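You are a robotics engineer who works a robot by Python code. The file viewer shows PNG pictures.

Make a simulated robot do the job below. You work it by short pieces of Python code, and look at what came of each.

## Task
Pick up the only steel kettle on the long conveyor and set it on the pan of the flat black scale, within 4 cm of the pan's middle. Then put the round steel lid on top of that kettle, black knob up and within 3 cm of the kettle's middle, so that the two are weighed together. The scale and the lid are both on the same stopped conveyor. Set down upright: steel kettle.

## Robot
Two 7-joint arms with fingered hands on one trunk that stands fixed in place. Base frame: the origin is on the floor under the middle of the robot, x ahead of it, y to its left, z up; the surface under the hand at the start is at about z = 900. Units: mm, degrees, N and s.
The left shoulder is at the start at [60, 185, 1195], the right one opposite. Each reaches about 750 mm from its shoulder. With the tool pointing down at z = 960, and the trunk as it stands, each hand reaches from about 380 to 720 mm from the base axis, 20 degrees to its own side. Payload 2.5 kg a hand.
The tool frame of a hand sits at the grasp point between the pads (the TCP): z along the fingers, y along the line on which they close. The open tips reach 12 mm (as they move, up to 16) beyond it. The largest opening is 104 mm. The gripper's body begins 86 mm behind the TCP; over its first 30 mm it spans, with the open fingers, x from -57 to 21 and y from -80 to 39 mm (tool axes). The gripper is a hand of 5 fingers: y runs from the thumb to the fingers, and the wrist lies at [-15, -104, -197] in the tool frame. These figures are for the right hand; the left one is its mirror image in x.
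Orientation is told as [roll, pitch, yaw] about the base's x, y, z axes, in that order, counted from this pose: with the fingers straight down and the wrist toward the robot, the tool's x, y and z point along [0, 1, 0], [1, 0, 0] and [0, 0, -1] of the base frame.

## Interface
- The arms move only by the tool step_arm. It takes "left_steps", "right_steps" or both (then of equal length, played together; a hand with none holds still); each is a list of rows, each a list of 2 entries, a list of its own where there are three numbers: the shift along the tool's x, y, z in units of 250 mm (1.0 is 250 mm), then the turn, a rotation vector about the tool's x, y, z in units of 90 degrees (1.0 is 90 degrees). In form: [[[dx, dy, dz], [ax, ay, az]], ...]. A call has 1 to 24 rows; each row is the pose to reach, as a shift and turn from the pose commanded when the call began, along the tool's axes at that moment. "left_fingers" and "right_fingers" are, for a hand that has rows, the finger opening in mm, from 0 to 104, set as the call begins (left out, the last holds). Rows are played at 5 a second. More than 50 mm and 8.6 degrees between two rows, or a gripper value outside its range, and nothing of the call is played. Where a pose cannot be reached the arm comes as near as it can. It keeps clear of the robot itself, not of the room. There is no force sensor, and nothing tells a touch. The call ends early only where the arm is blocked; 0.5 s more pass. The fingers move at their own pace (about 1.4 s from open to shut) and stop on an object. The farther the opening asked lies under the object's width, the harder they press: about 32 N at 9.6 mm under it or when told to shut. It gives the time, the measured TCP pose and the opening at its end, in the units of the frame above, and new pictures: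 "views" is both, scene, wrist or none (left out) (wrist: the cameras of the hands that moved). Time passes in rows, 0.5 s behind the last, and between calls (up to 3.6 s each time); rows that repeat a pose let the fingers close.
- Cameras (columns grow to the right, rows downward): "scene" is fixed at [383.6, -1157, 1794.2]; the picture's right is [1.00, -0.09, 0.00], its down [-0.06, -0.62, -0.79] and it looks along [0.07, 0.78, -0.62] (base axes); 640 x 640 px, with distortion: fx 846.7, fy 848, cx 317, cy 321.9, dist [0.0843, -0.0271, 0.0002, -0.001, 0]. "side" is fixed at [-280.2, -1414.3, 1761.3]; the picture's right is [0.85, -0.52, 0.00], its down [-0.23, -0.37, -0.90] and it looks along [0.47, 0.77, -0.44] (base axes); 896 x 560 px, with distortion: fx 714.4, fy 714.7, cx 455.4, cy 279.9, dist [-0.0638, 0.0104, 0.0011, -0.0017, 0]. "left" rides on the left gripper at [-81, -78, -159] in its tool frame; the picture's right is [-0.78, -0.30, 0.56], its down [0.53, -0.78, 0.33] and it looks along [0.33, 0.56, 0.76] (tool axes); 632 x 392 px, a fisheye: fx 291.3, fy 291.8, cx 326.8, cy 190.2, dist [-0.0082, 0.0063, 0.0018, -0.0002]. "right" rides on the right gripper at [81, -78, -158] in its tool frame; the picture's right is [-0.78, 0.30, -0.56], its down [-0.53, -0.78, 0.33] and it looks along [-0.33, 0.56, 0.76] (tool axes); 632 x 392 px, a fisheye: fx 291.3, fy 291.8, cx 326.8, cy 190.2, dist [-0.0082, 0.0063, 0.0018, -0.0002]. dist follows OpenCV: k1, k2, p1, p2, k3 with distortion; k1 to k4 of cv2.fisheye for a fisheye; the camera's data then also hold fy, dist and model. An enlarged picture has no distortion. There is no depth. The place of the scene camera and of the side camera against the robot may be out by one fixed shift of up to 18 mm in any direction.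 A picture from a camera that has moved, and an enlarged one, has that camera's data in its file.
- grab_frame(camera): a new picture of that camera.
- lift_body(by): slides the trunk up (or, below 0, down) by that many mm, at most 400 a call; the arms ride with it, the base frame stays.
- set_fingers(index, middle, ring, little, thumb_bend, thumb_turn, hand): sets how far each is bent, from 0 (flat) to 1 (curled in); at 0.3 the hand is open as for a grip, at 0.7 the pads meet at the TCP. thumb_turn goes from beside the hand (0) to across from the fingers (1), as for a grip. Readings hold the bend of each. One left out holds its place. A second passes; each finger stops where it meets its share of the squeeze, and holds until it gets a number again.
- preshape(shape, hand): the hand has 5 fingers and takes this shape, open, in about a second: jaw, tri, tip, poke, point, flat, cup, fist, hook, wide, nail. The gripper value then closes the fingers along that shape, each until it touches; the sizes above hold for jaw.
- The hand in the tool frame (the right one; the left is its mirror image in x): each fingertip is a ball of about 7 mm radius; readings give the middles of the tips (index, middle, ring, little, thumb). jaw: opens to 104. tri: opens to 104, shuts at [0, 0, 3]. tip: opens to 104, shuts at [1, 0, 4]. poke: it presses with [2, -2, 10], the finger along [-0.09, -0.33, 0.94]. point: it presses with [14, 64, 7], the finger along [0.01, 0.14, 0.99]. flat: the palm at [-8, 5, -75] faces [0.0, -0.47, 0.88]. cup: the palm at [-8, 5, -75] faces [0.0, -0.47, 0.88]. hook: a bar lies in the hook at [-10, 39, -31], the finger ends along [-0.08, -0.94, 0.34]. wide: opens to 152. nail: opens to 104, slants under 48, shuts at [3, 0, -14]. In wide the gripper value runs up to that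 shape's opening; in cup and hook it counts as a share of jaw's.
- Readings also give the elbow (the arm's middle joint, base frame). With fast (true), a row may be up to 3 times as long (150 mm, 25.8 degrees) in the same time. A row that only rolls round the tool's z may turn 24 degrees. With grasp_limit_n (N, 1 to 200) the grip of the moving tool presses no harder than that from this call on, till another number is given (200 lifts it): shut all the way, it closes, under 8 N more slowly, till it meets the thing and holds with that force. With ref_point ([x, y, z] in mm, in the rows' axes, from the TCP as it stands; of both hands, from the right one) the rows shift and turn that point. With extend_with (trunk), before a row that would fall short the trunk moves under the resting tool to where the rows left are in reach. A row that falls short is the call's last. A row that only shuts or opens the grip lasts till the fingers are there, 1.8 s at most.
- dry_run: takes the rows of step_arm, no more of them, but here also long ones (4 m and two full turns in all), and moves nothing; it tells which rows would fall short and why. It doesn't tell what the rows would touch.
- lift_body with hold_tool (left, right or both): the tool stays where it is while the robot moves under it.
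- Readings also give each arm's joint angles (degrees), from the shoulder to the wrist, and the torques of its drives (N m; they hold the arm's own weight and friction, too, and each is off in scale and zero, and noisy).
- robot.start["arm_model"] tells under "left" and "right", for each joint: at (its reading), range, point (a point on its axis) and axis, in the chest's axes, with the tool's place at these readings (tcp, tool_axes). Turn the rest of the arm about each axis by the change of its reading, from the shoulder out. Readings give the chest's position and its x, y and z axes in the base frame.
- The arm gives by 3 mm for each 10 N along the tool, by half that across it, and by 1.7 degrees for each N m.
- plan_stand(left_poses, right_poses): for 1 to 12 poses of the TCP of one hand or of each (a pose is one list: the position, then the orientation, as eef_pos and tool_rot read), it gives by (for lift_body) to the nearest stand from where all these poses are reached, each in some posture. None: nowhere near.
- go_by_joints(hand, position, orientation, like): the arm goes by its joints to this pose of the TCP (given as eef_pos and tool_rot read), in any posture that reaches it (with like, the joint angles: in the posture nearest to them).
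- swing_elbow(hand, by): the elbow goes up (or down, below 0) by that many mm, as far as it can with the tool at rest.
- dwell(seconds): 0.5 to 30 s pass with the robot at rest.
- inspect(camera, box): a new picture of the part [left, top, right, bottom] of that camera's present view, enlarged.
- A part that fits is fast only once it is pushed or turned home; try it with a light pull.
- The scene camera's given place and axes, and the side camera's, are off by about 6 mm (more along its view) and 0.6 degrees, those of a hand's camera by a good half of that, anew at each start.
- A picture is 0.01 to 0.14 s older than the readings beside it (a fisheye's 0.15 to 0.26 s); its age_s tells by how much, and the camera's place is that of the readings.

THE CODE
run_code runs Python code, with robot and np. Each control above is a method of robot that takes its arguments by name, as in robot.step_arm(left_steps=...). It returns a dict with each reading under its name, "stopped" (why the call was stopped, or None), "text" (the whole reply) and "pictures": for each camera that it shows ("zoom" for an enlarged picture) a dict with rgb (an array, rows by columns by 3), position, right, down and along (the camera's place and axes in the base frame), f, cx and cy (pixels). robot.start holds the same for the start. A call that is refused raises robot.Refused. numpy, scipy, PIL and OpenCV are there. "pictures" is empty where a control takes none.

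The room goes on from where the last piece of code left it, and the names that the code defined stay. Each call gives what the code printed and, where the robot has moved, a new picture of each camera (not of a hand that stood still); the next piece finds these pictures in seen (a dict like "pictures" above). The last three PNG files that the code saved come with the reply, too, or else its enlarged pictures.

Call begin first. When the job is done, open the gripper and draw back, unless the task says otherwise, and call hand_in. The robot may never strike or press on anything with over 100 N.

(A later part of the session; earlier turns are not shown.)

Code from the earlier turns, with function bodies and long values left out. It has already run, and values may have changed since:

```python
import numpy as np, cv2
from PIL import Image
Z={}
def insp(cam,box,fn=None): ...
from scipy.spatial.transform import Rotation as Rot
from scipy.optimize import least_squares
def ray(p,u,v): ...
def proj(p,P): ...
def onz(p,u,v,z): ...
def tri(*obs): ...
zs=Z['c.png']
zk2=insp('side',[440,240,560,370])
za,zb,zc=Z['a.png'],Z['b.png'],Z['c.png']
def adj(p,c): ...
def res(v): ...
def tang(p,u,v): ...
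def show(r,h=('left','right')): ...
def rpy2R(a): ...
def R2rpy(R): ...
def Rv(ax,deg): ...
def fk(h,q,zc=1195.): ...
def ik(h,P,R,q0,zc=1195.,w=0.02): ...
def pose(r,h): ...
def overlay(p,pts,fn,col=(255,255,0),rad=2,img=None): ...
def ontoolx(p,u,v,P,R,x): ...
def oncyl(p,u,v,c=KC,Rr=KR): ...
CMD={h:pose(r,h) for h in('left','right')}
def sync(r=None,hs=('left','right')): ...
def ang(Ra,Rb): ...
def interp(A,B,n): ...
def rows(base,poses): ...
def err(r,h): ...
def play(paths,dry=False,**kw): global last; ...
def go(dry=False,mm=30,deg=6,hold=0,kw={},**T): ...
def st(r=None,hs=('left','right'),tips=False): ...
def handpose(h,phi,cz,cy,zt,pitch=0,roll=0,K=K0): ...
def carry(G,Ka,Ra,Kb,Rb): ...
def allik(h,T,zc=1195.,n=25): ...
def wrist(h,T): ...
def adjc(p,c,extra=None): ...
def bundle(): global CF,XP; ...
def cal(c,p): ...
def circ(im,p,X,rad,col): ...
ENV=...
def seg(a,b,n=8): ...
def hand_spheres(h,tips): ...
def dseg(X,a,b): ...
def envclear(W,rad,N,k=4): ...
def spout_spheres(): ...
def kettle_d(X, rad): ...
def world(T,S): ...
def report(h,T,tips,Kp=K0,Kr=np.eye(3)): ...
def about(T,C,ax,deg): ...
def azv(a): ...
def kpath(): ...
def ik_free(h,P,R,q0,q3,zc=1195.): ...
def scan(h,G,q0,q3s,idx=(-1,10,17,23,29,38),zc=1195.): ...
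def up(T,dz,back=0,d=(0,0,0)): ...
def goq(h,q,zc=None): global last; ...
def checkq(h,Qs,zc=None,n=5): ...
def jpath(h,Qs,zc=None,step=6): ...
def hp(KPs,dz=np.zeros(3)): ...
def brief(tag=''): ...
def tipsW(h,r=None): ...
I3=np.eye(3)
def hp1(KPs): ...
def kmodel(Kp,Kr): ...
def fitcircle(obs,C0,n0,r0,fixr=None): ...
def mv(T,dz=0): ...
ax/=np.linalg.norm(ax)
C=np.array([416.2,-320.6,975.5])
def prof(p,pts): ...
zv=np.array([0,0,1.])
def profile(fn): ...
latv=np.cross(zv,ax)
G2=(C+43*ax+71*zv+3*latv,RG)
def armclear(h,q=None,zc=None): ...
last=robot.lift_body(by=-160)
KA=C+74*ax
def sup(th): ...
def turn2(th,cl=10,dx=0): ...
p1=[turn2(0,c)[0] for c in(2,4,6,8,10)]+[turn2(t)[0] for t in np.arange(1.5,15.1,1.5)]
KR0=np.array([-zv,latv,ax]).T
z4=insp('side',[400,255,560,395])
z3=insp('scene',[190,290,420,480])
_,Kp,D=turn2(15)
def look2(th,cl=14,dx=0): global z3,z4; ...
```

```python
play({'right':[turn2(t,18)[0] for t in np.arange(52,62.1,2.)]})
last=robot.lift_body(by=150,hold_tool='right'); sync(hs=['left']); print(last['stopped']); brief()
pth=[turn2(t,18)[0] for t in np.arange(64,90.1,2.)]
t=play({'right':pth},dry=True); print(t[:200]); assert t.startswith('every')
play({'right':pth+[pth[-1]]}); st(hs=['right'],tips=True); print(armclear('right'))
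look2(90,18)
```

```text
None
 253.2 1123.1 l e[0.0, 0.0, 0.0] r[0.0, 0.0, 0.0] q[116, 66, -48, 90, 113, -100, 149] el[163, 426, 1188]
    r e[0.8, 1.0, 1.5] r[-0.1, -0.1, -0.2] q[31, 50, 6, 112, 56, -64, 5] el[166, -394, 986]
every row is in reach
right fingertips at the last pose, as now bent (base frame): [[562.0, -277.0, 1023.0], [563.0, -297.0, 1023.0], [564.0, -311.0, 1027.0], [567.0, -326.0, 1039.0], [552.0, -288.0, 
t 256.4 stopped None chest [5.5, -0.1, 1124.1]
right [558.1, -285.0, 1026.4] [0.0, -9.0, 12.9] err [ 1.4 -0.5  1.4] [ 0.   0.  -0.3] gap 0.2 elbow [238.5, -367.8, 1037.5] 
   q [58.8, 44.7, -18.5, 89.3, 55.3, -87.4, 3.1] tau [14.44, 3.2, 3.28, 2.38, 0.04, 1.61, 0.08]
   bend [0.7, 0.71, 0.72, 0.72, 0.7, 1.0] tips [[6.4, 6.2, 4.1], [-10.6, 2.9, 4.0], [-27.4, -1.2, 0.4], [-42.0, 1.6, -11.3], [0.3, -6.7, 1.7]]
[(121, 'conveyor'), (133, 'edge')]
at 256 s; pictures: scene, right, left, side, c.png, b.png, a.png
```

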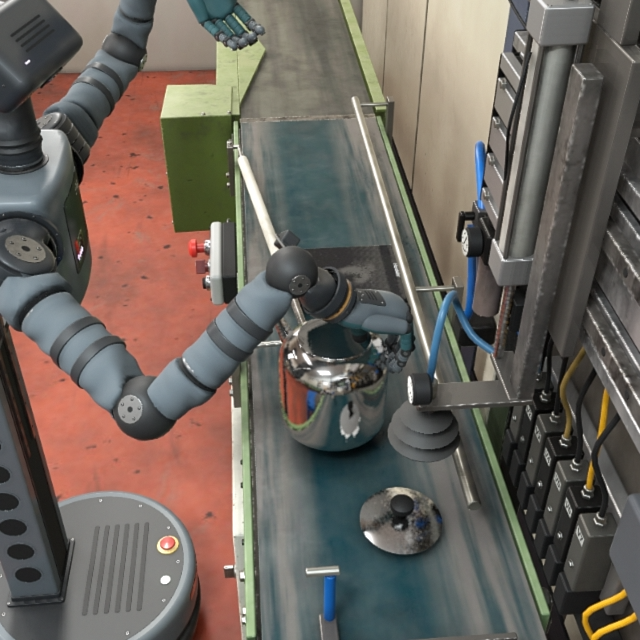

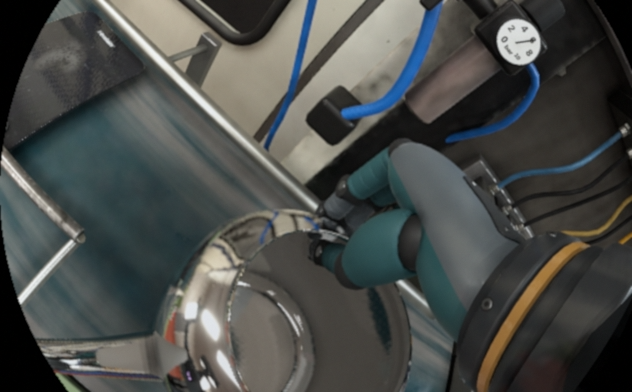

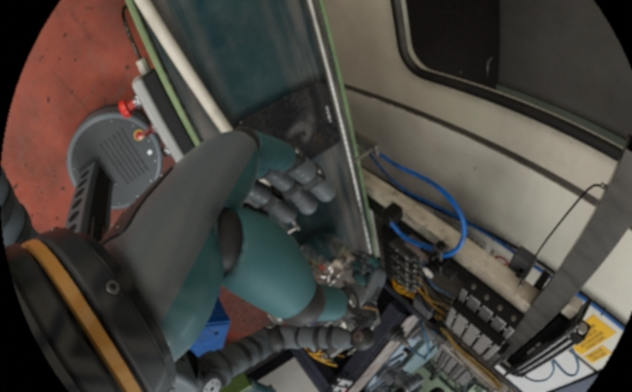

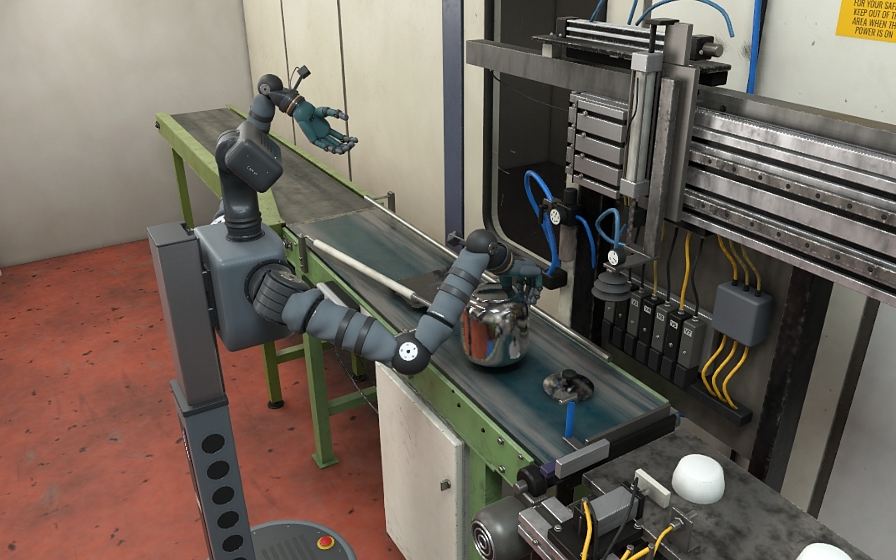

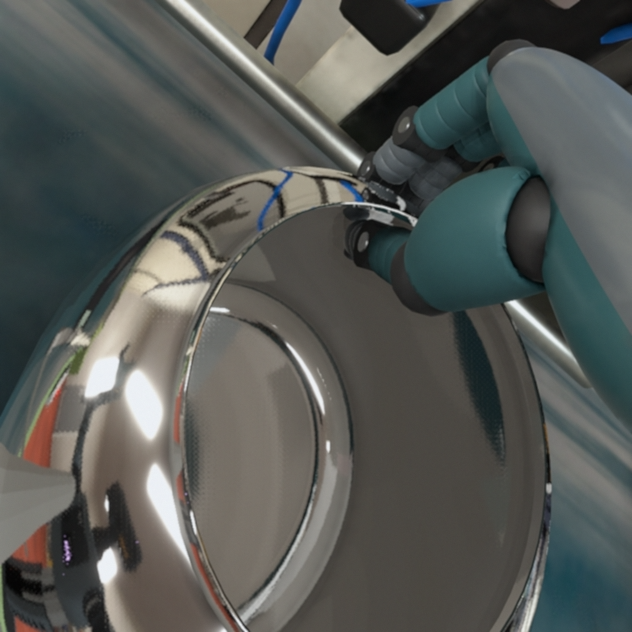

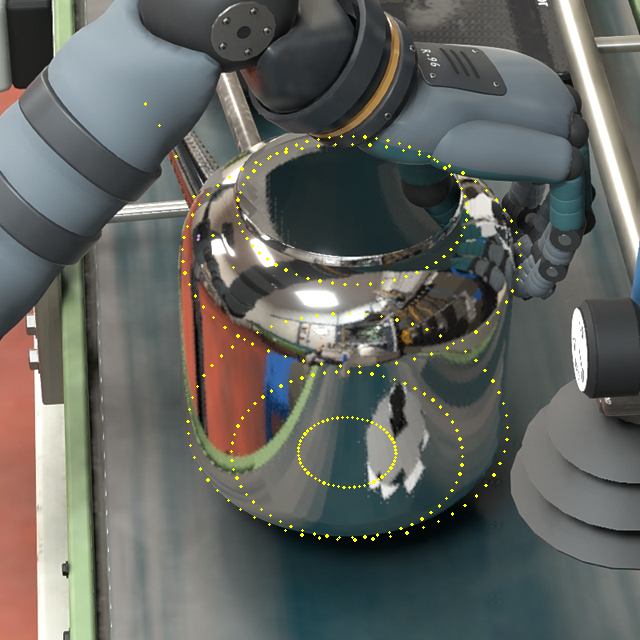

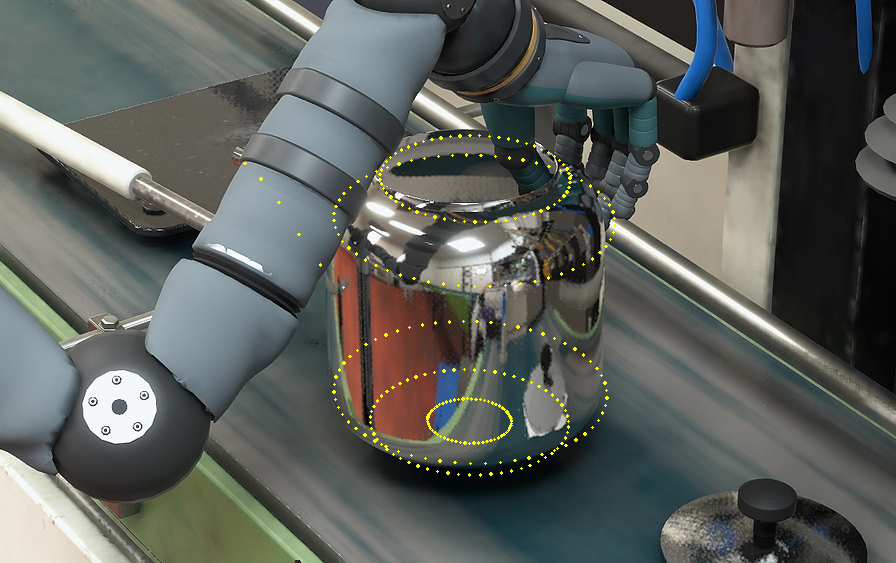

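```python
a3,a4,ar=cal('scene',z3),cal('side',z4),cal('right',Z['c.png'])
rimC=[(236,190),(250,222),(290,246),(350,256),(410,248),(450,226),(463,200),(255,158),(290,141)]
rimS=[(383,168),(405,140),(450,129),(490,131),(557,165),(535,190),(470,203),(410,194)]
rimR=[(350,202),(300,212),(245,248),(200,320),(178,420),(185,520),(228,618),(548,480),(535,380),(507,310),(535,600)]
_,Kp,D=turn2(90,18)
C2,n2,rr,e=fitcircle([(a3,rimC),(a4,rimS),(ar,rimR)],Kp+[0,0,75],np.array([0.02,0.0,1.]),48.5); print(C2.round(1),n2.round(3),rr,e,Kp+[0,0,75])
def fitcircle2(obs,C0,r0):
    t=np.linspace(0,2*np.pi,1440); rays=[ray(p,u,w) for p,pts in obs for u,w in pts]
    def f(v):
        R=Rot.from_rotvec([v[3]/100,v[4]/100,0]).as_matrix(); X=v[:3]+v[5]*(np.outer(np.cos(t),R[:,0])+np.outer(np.sin(t),R[:,1]))
        return [np.linalg.norm(np.cross(X-o,d),axis=1).min() for o,d in rays]
    s=least_squares(f,np.r_[C0,0.01,0.01,r0],diff_step=None,jac='3-point'); v=s.x
    return v[:3],Rot.from_rotvec([v[3]/100,v[4]/100,0]).as_matrix()[:,2],v[5],np.abs(s.fun).max()
C2,n2,rr,e=fitcircle2([(a3,rimC),(a4,rimS),(ar,rimR)],Kp+[0,0,75],48.5); print(C2.round(1),n2.round(3),rr,e)
print(fitcircle2([(a3,rimC),(a4,rimS)],Kp+[0,0,75],48.5))
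zs1=insp('scene',[270,225,430,325],'a.png'); zs2=insp('left',[255,70,355,170],'b.png')
```

```text
[ 489.1 -293.9 1071.1] [0.001 0.071 0.998] 48.67156227015124 4.69052734054161 [ 488.23228625 -303.64860663 1069.        ]
[ 489.1 -294.  1071.3] [0.004 0.069 0.998] 48.710465216173446 4.718177873027735
(array([ 487.51736152, -299.52379929, 1075.00290761]), array([0.00751532, 0.06369848, 0.99794089]), np.float64(47.81572388305375), np.float64(2.079432661540292))
at 256 s; pictures: a.png, b.png
```

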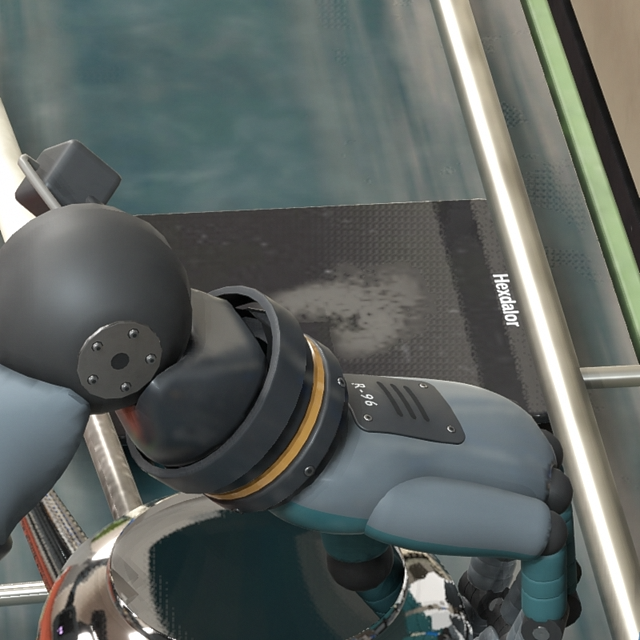

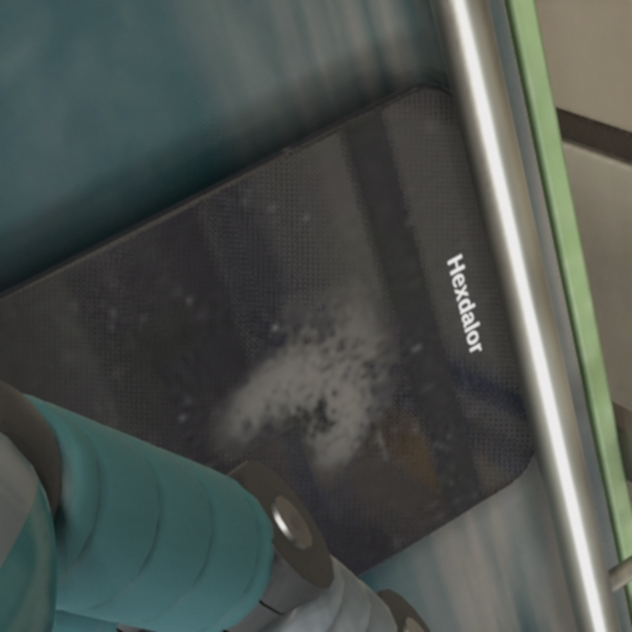

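```python
p=cal('left',zs); print([onz(p,*q,918.5).round()[:2].tolist() for q in[(72,255),(165,510),(310,100),(480,368),(215,541),(250,72),(65,200)]])
p=cal('left',zs2); print([onz(p,*q,918.5).round()[:2].tolist() for q in[(20,290),(400,95),(380,565),(510,482),(445,90),(530,460)]])
p=cal('scene',za); print([onz(p,*q,918.5).round()[:2].tolist() for q in[(200,226),(480,213),(220,394),(520,382),(164,250)]])
def line2(obs):
    # obs: list of (pic,(u,v),(u,v)); returns x,z of the line at y=63
    A=[];b=[]
    for p,q1,q2 in obs:
        o,d1=ray(p,*q1); _,d2=ray(p,*q2); nn=np.cross(d1,d2); nn/=np.linalg.norm(nn); A.append([nn[0],nn[2]]); b.append(nn@o-nn[1]*63)
    return np.linalg.lstsq(np.array(A),np.array(b),rcond=None)[0]
print('far rail x,z',line2([(cal('scene',zs1),(452,0),(632,600)),(cal('left',zs2),(457,0),(602,630)),(cal('left',zs),(0,218),(320,8)),(cal('side',zk2),(150,8),(360,140))]))
```

```text
[[619.0, 148.0], [464.0, 150.0], [622.0, -18.0], [461.0, -17.0], [442.0, 131.0], [659.0, 2.0], [655.0, 139.0]]
[[486.0, 153.0], [637.0, 153.0], [575.0, -17.0], [642.0, -15.0], [655.0, 147.0], [654.0, -11.0]]
[[465.0, 148.0], [636.0, 148.0], [464.0, -20.0], [632.0, -23.0], [442.0, 124.0]]
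far rail x,z [644.34036631 957.42168622]
at 256 s; pictures: none, as the robot has not moved
```

```python
C2=np.array([488.,-298.5,1074.]); n2=np.array([0.006,0.066,0.998]); n2/=np.linalg.norm(n2)
B2=C2-150.5*n2; H0=CMD['right']
Dl=Rot.align_vectors([zv],[n2])[0].as_matrix()
def hold(B,yaw=0,extra=I3):
    D=extra@Rv(zv,yaw)@Dl; return np.array(B,float)+D@(H0[0]-B2),D@H0[1]
go(right=hold([487,-305,930]),left=(CMD['left'][0]+[-40,110,-60],CMD['left'][1]),mm=15,deg=1)
last=robot.lift_body(by=75)
for h in CMD: CMD[h]=(CMD[h][0]+[0,0,75],CMD[h][1])
brief()
W=[hold([487,-150,1005]),hold([520,30,1000]),hold([548,66,990])]
pth=interp(CMD['right'],W[0],12)+interp(W[0],W[1],14)+interp(W[1],W[2],6)
t=play({'right':pth+interp(W[2],hold([548,66,915]),4)},dry=True); print(t[:300]); print(wrist('right',W[2]))
```

```text
261.0 1198.5 l e[0.7, 0.2, -0.2] r[-0.1, 0.2, -0.1] q[112, 88, -53, 88, 122, -102, 127] el[77, 456, 1218]
    r e[1.1, 0.1, 0.7] r[-0.1, -0.0, -0.1] q[59, 45, -16, 87, 58, -87, 3] el[235, -371, 1115]
every row is in reach
right fingertips at the last pose, as now bent (base frame): [[625.0, 90.0, 1017.0], [626.0, 74.0, 1016.0], [626.0, 55.0, 1018.0], [630.0, 41.0, 1029.0], [614.0, 83.0, 1017.0]]
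[ 489.33842969   26.39181669 1267.11814544]
at 261 s; pictures: scene, right, left, side
```

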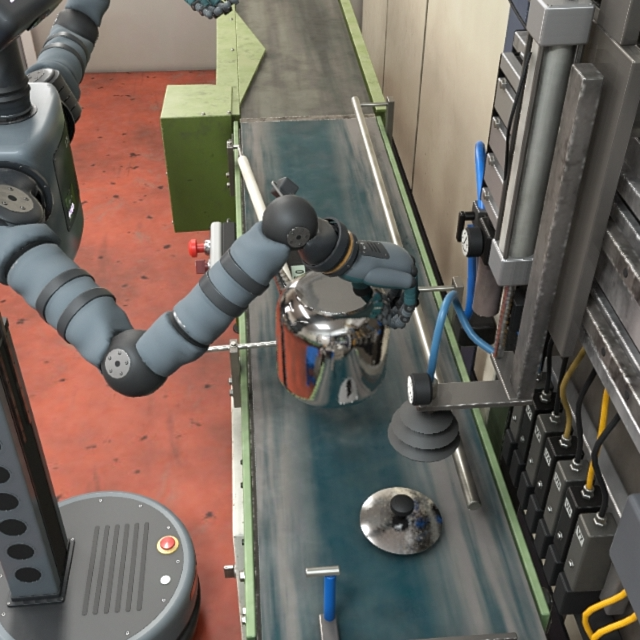

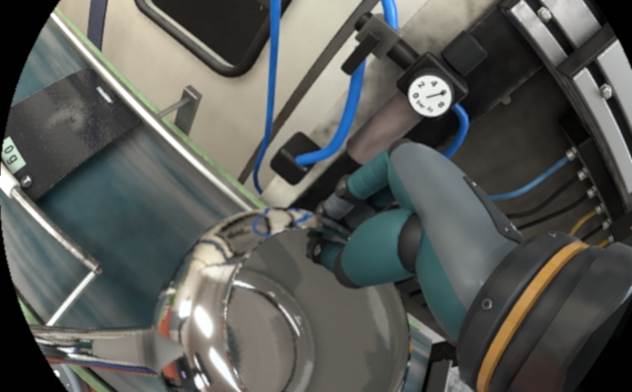

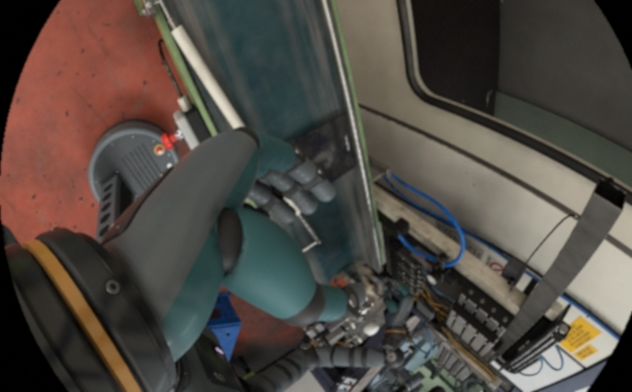

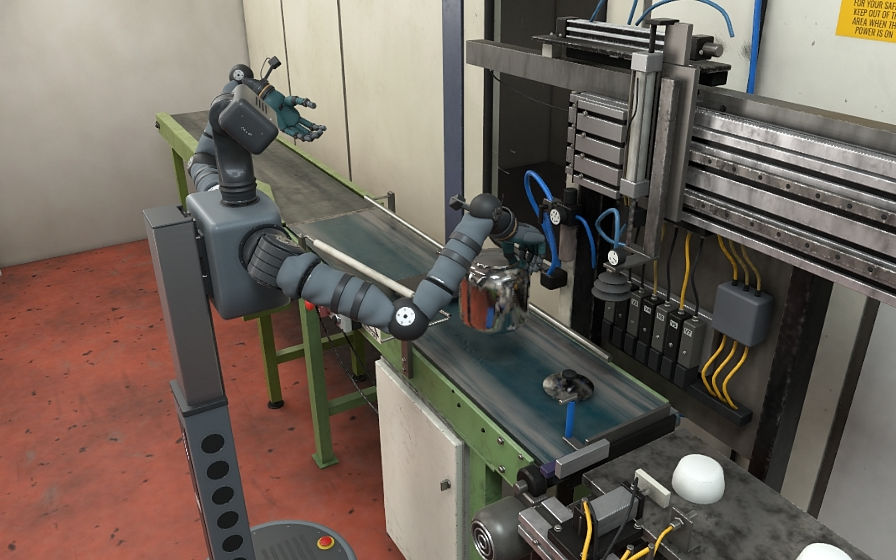

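```python
play({'right':pth[:12]}); brief()
play({'right':pth[12:]+[pth[-1]]}); st(hs=['right'],tips=True); print(armclear('right'))
def kup(B):
    t=np.linspace(0,2*np.pi,70); return np.array(B,float)+np.array([[r_*np.cos(a),r_*np.sin(a),z_] for r_,z_ in[(48.5,150.5),(74.4,112),(74.4,20),(54,0)] for a in t])
def look3(B):
    global z3,z4
    z4=insp('side',[385,190,515,325]); z3=insp('scene',[270,140,430,320])
    overlay(cal('scene',z3),kup(B),'b.png',rad=1.);overlay(cal('side',z4),kup(B),'a.png',rad=1.)
look3([548,66,990])
```

```text
264.5 1199.8 l e[0.7, 2.5, 0.1] r[-0.2, 0.1, -0.0] q[112, 88, -53, 88, 122, -102, 127] el[79, 453, 1220]
    r e[2.9, 1.6, 1.3] r[-0.1, -0.0, -0.1] q[64, 29, -29, 98, 44, -92, 24] el[282, -308, 1108]
t 269.1 stopped None chest [4.9, 1.8, 1196.1]
right [621.1, 83.7, 1095.0] [3.5, -10.4, 12.5] err [4.2 0.5 2.1] [-0.1 -0.2 -0.2] gap 0.2 elbow [327.0, -152.3, 1172.6] 
   q [82.2, -3.9, -54.2, 56.9, 35.0, -74.6, 38.0] tau [17.23, -0.63, 3.06, 2.78, -0.54, 1.58, 0.13]
   bend [0.71, 0.71, 0.72, 0.72, 0.7, 1.0] tips [[5.8, 5.3, 3.9], [-9.7, 2.8, 4.7], [-27.6, -2.5, 0.3], [-42.0, 1.6, -11.3], [0.0, -6.5, 1.2]]
[(167, 'post'), (174, 'cross')]
at 269 s; pictures: scene, right, side, b.png, a.png
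```

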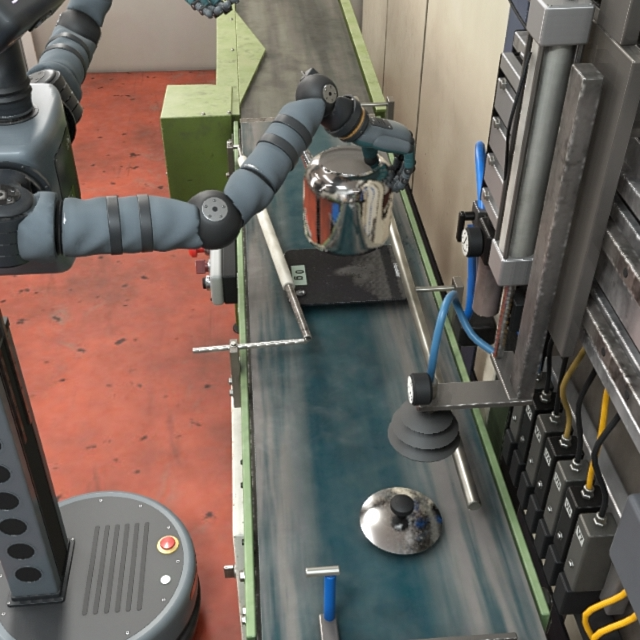

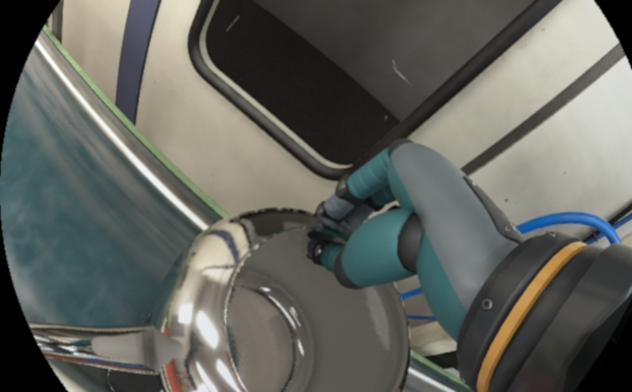

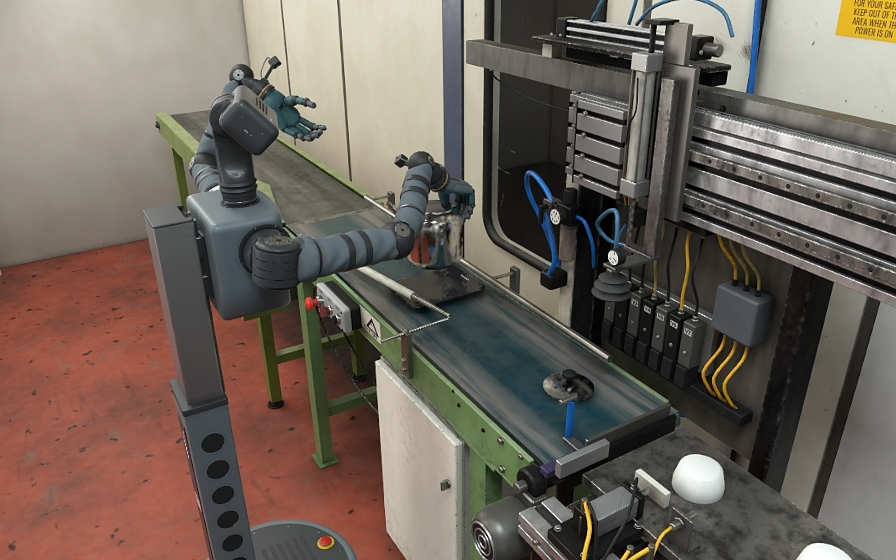

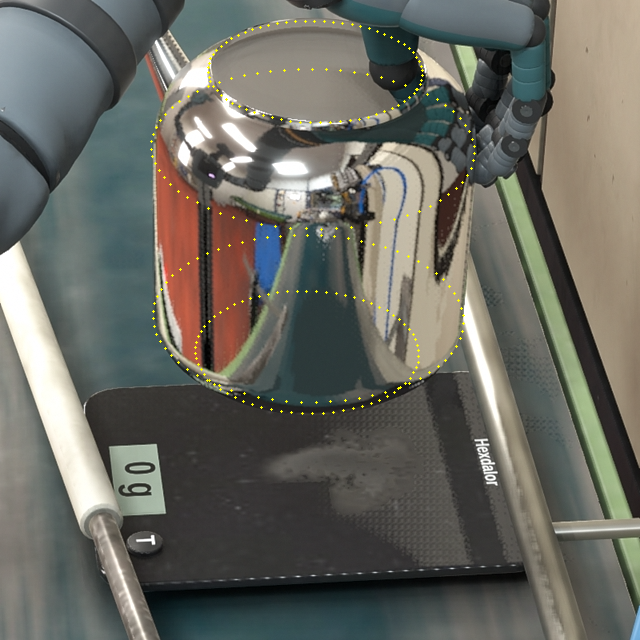

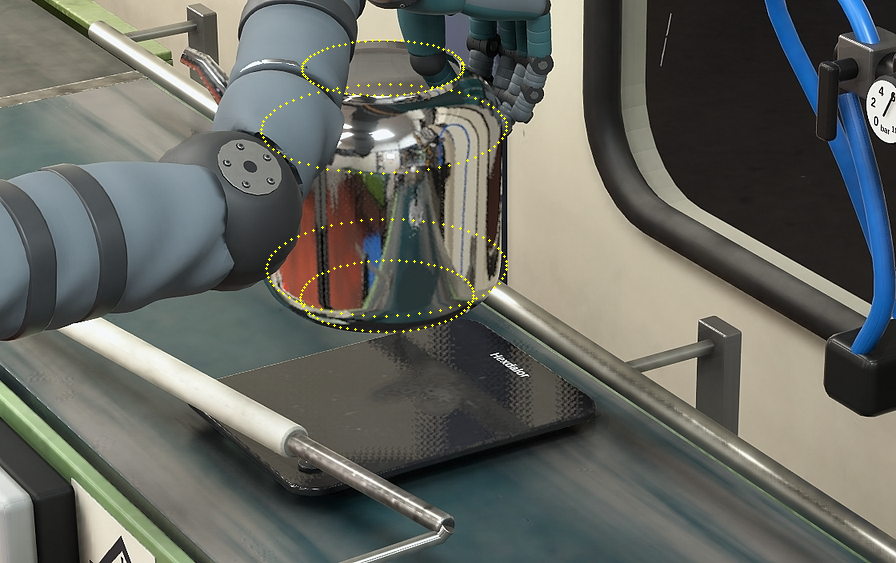

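```python
go(right=hold([545,66,985]),mm=3); go(right=hold([545,66,930]),mm=6,hold=1); st(hs=['right'])
z4=insp('side',[385,200,515,335]); z3=insp('scene',[270,160,430,330])
overlay(cal('scene',z3),kup([547,66,930]),'b.png',rad=1.);overlay(cal('side',z4),kup([547,66,930]),'a.png',rad=1.)
```

```text
t 272.9 stopped None chest [5.0, 2.9, 1198.7]
right [616.7, 82.5, 1034.2] [3.5, -10.4, 12.5] err [ 2.8 -0.7  1.3] [-0.1 -0.2 -0.2] gap 0.2 elbow [326.5, -171.6, 1150.8] 
   q [78.1, 0.7, -65.2, 61.6, 37.0, -67.6, 45.7] tau [17.63, -0.67, 3.67, 2.42, -0.67, 1.49, 0.16]
at 273 s; pictures: scene, right, side, b.png, a.png
```

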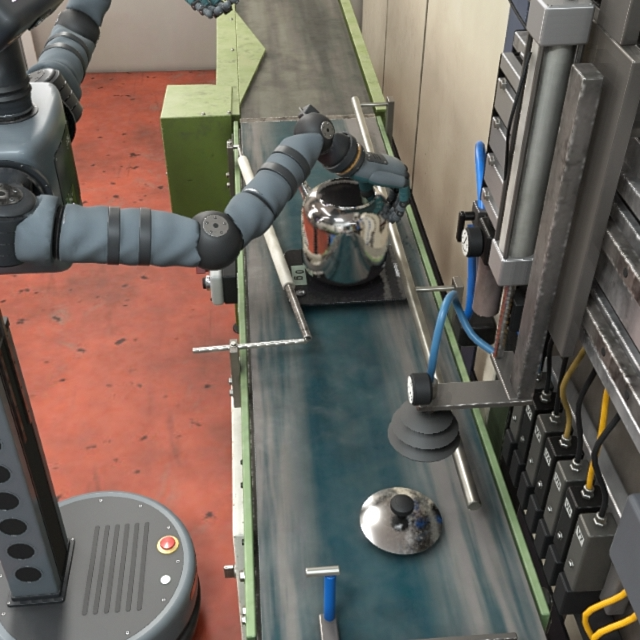

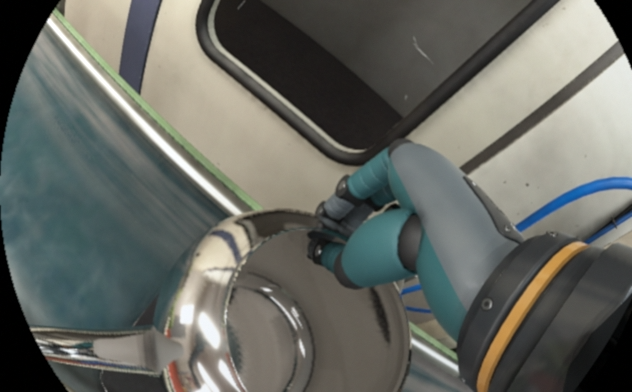

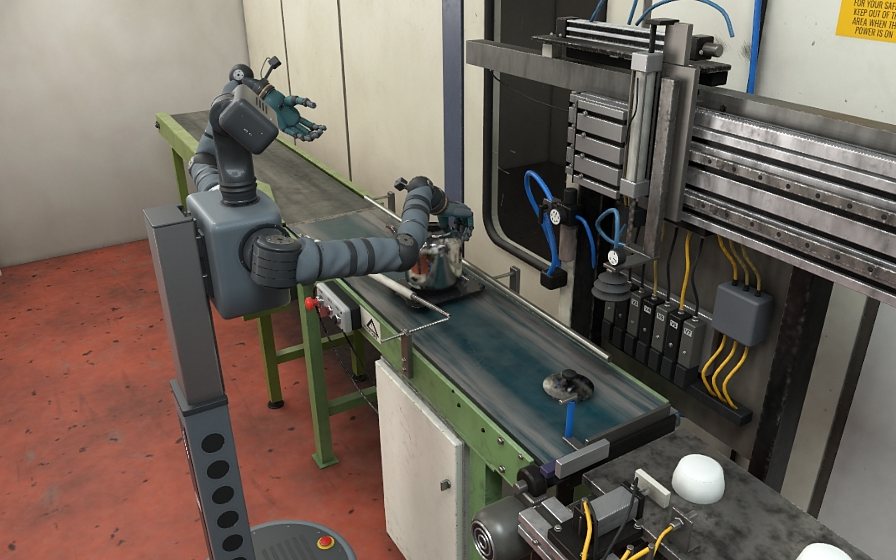

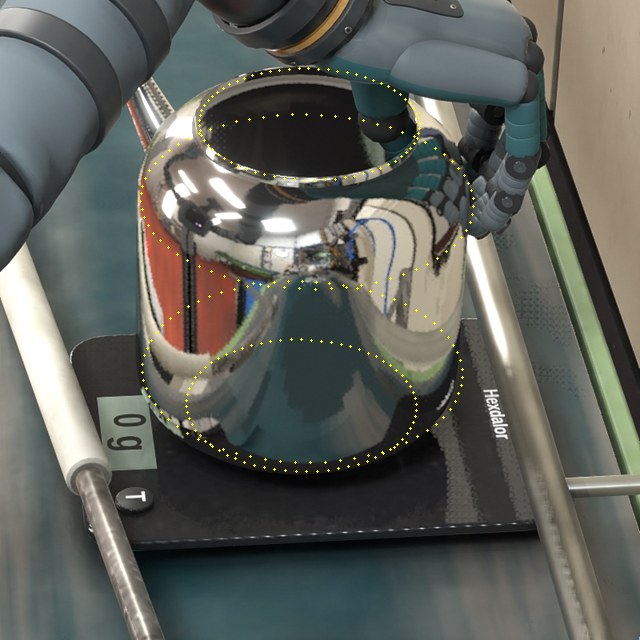

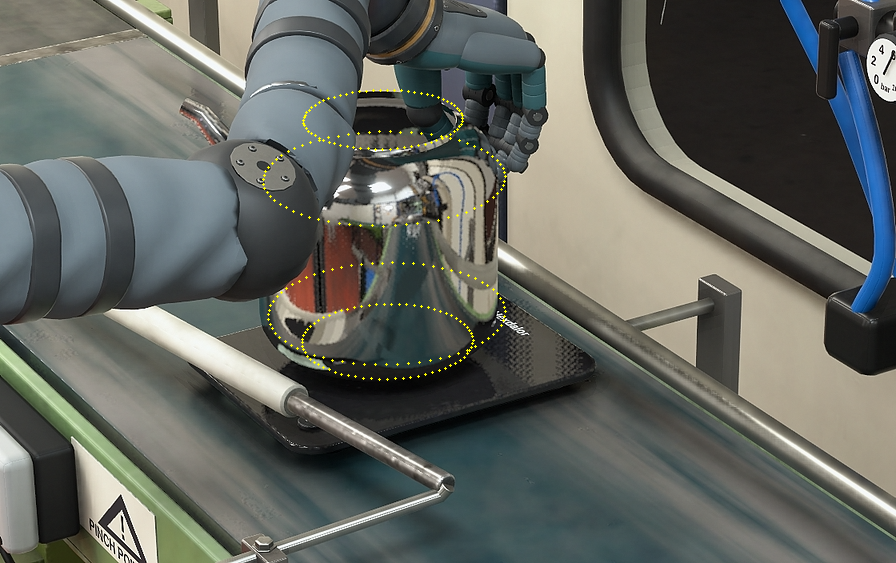

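```python
def disp(): 
    z=robot.inspect(camera='scene',box=[283,255,323,295])['pictures']['zoom']['rgb']; return np.array(Image.fromarray(z).resize((220,220)).rotate(90))
ims=[]
for zb in(924,921,918.5):
    go(right=hold([547,65,zb]),mm=1.5,hold=1); ims.append(disp()); print(zb,err(last,'right'),last['right_joint torques'])
Image.fromarray(np.hstack(ims)).save('a.png')
```

```text
924 (array([ 2.5, -0.2,  2.1]), array([-0.1, -0.2, -0.2])) [17.89, -0.94, 3.71, 2.21, -0.57, 1.47, 0.15]
921 (array([ 2.9, -0.6,  3. ]), array([-0.1, -0.2, -0.2])) [17.54, -0.73, 3.66, 2.62, -0.63, 1.35, 0.19]
918.5 (array([ 2.4, -1.9,  3. ]), array([-0.1, -0.2, -0.2])) [17.63, -0.71, 3.63, 2.53, -0.55, 1.44, 0.12]
at 276 s; pictures: scene, right, side, a.png
```

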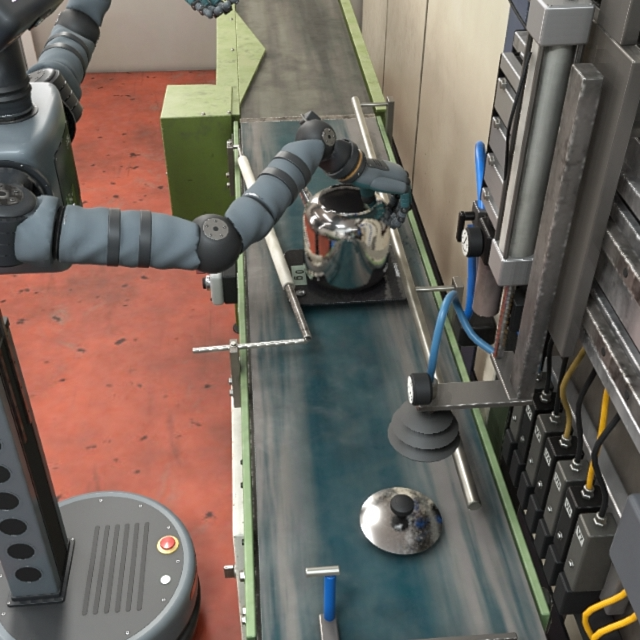

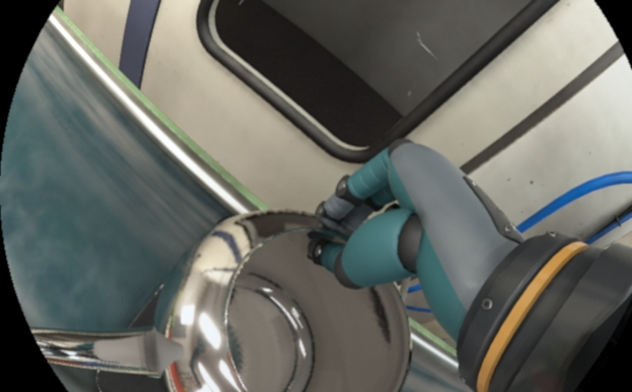

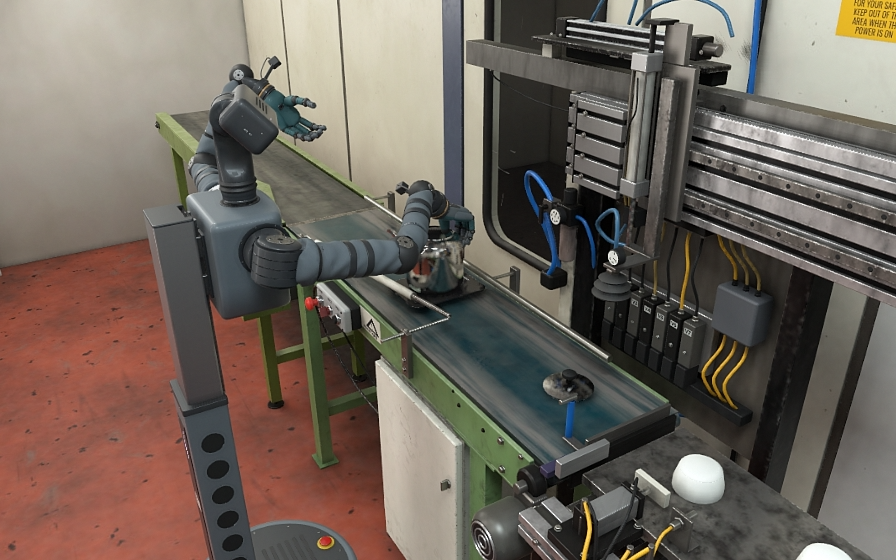

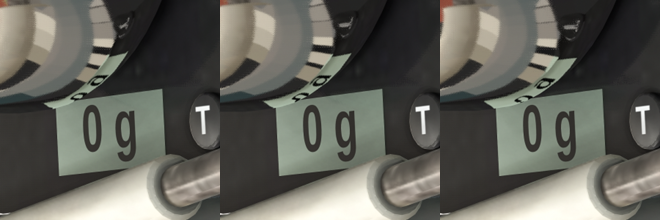

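```python
ims=[]
for zb in(916.5,914.5,912.5,910.5):
    go(right=hold([547,66,zb]),mm=1.,hold=1); ims.append(disp()); print(zb,err(last,'right'),last['right_joint torques'])
    if last['right_joint torques'][0]<16.0: break
Image.fromarray(np.hstack(ims)).save('a.png')
```

```text
916.5 (array([ 2.9, -1.1,  4.1]), array([-0.1, -0.1, -0.2])) [15.78, -2.24, 2.96, 1.66, -0.15, 0.87, 0.02]
at 277 s; pictures: scene, side, a.png
```

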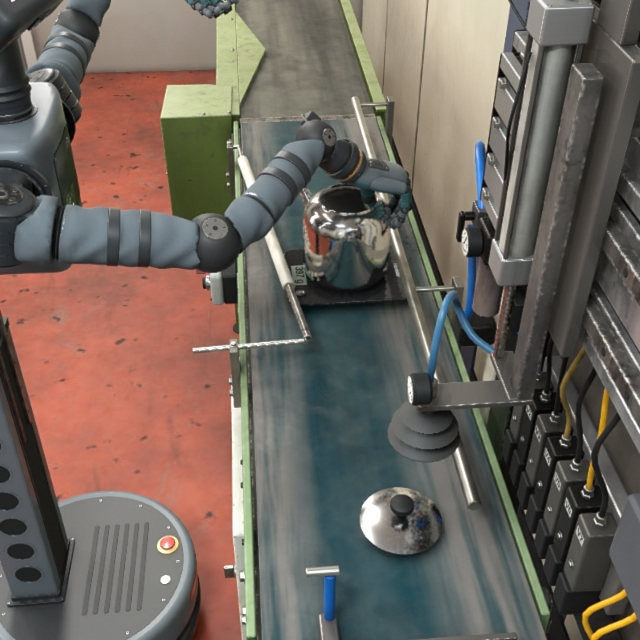

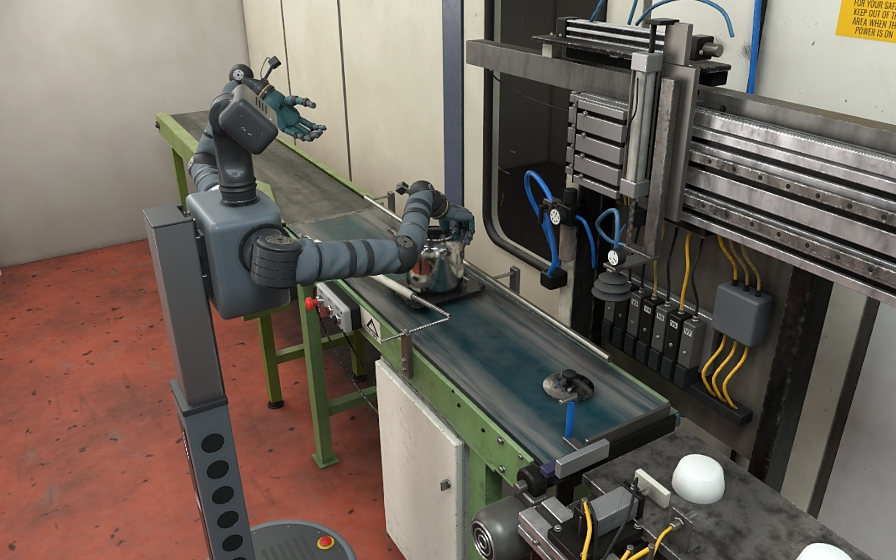

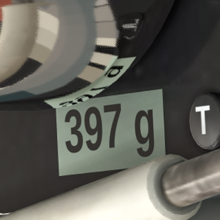

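```python
go(right=hold([547,66,915.7]),mm=1.,hold=1); ims=[disp()]
for w in(12,30,76):
    play({'right':[CMD['right']]*3},right_fingers=w)
ims.append(disp()); print(last['right_fingertips'],err(last,'right'))
go(right=(CMD['right'][0]+[-4,0,85],CMD['right'][1]),mm=8,hold=1); ims.append(disp())
go(right=(CMD['right'][0]+[-90,-60,60],CMD['right'][1]),mm=20,hold=1); st(hs=['right'])
Image.fromarray(np.hstack(ims)).save('c.png')
z4=insp('side',[385,200,515,335],'a.png'); z3=insp('scene',[270,160,430,330],'b.png')
```

```text
[[6.5, 45.0, 3.8], [-10.8, 44.7, 4.1], [-26.9, 45.9, 0.7], [-43.1, 46.4, -13.7], [0.3, -46.5, 3.1]] (array([ 4.4, -0.7,  1.4]), array([-0.1, -0.1, -0.2]))
t 286.4 stopped None chest [3.7, 2.5, 1201.2]
right [524.4, 23.6, 1164.6] [3.5, -10.4, 12.5] err [2.5 0.4 1. ] [-0.1 -0.2 -0.2] gap 74.1 elbow [325.4, -238.5, 1198.0] 
   q [86.7, 14.5, -54.9, 93.5, 48.0, -94.9, 51.3] tau [13.73, -0.8, 3.31, 0.48, -0.61, 1.0, -0.04]
at 286 s; pictures: scene, right, side, c.png, a.png, b.png
```

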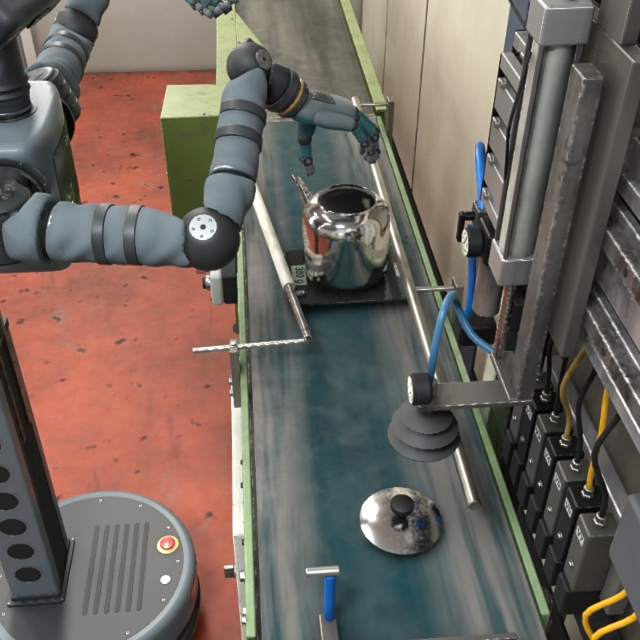

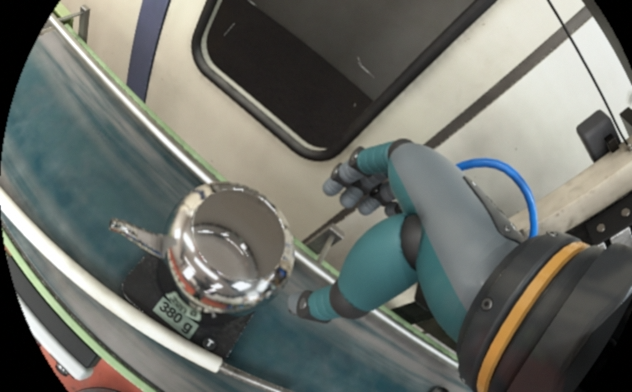

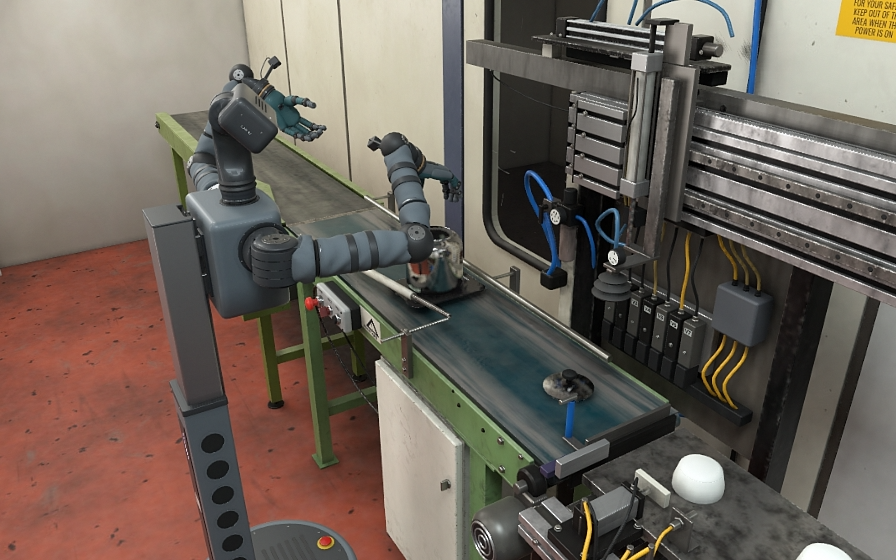

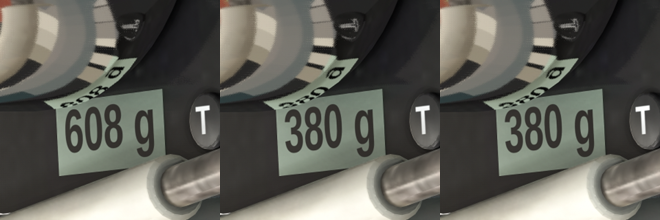

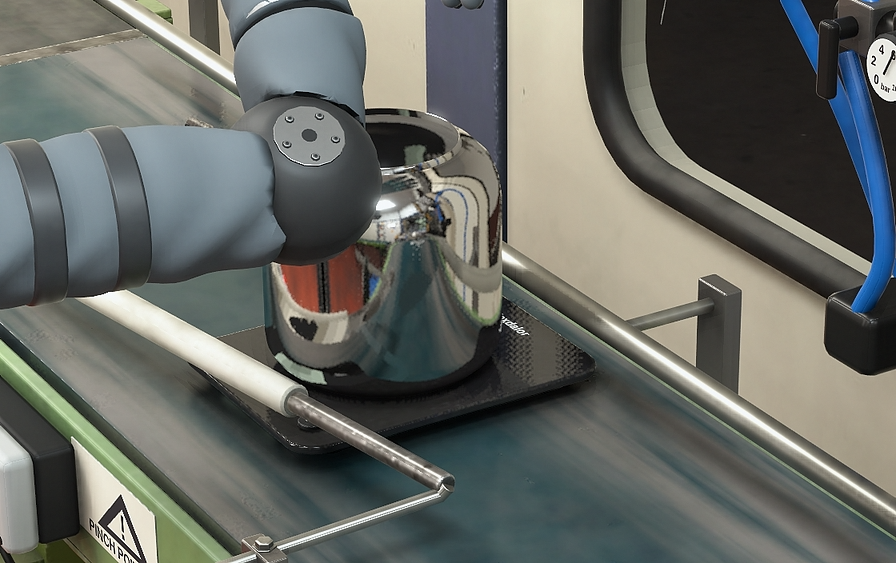

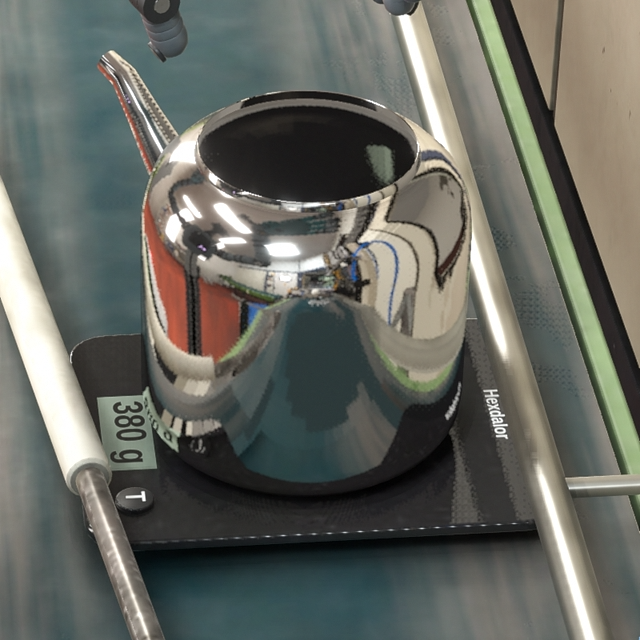

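```python
zrim=insp('right',[165,165,315,315],'a.png'); zrim_c=z3; zrim_s=z4
last=robot.preshape(shape='tri',hand='right'); print(last['right_fingertips'])
KN=np.array([557.2,-472.5,945.7])
RL=rpy2R([0,0,-15])
A1=(np.array([480,-300,1140.]),rpy2R([0,-5,0])); A2=(np.array([535,-462,1030.]),RL)
pth=interp(CMD['right'],A1,14)+interp(A1,A2,10)
S,N=hand_spheres('right',last['right_fingertips'])
ENV['kettle']=([549,66,990],[549,66,1000],85)
print(min(envclear(world(T,S),S[:,3],N,1)[0] for T in pth))
t=play({'right':pth+interp(A2,(KN+[0,0,-5],RL),4)},dry=True); print(t[:300])
```

```text
[[8.1, 58.1, 2.7], [-8.0, 59.3, 4.6], [-24.2, -8.0, -53.6], [-35.0, -9.5, -56.9], [0.3, -58.9, 2.5]]
(59.0, 'far', 'tip0')
every row is in reach
right fingertips at the last pose, as now bent (base frame): [[616.0, -480.0, 939.0], [613.0, -496.0, 938.0], [543.0, -495.0, 995.0], [539.0, -505.0, 999.0], [501.0, -457.0, 940.0]]
at 287 s; pictures: scene, right, side, a.png
```

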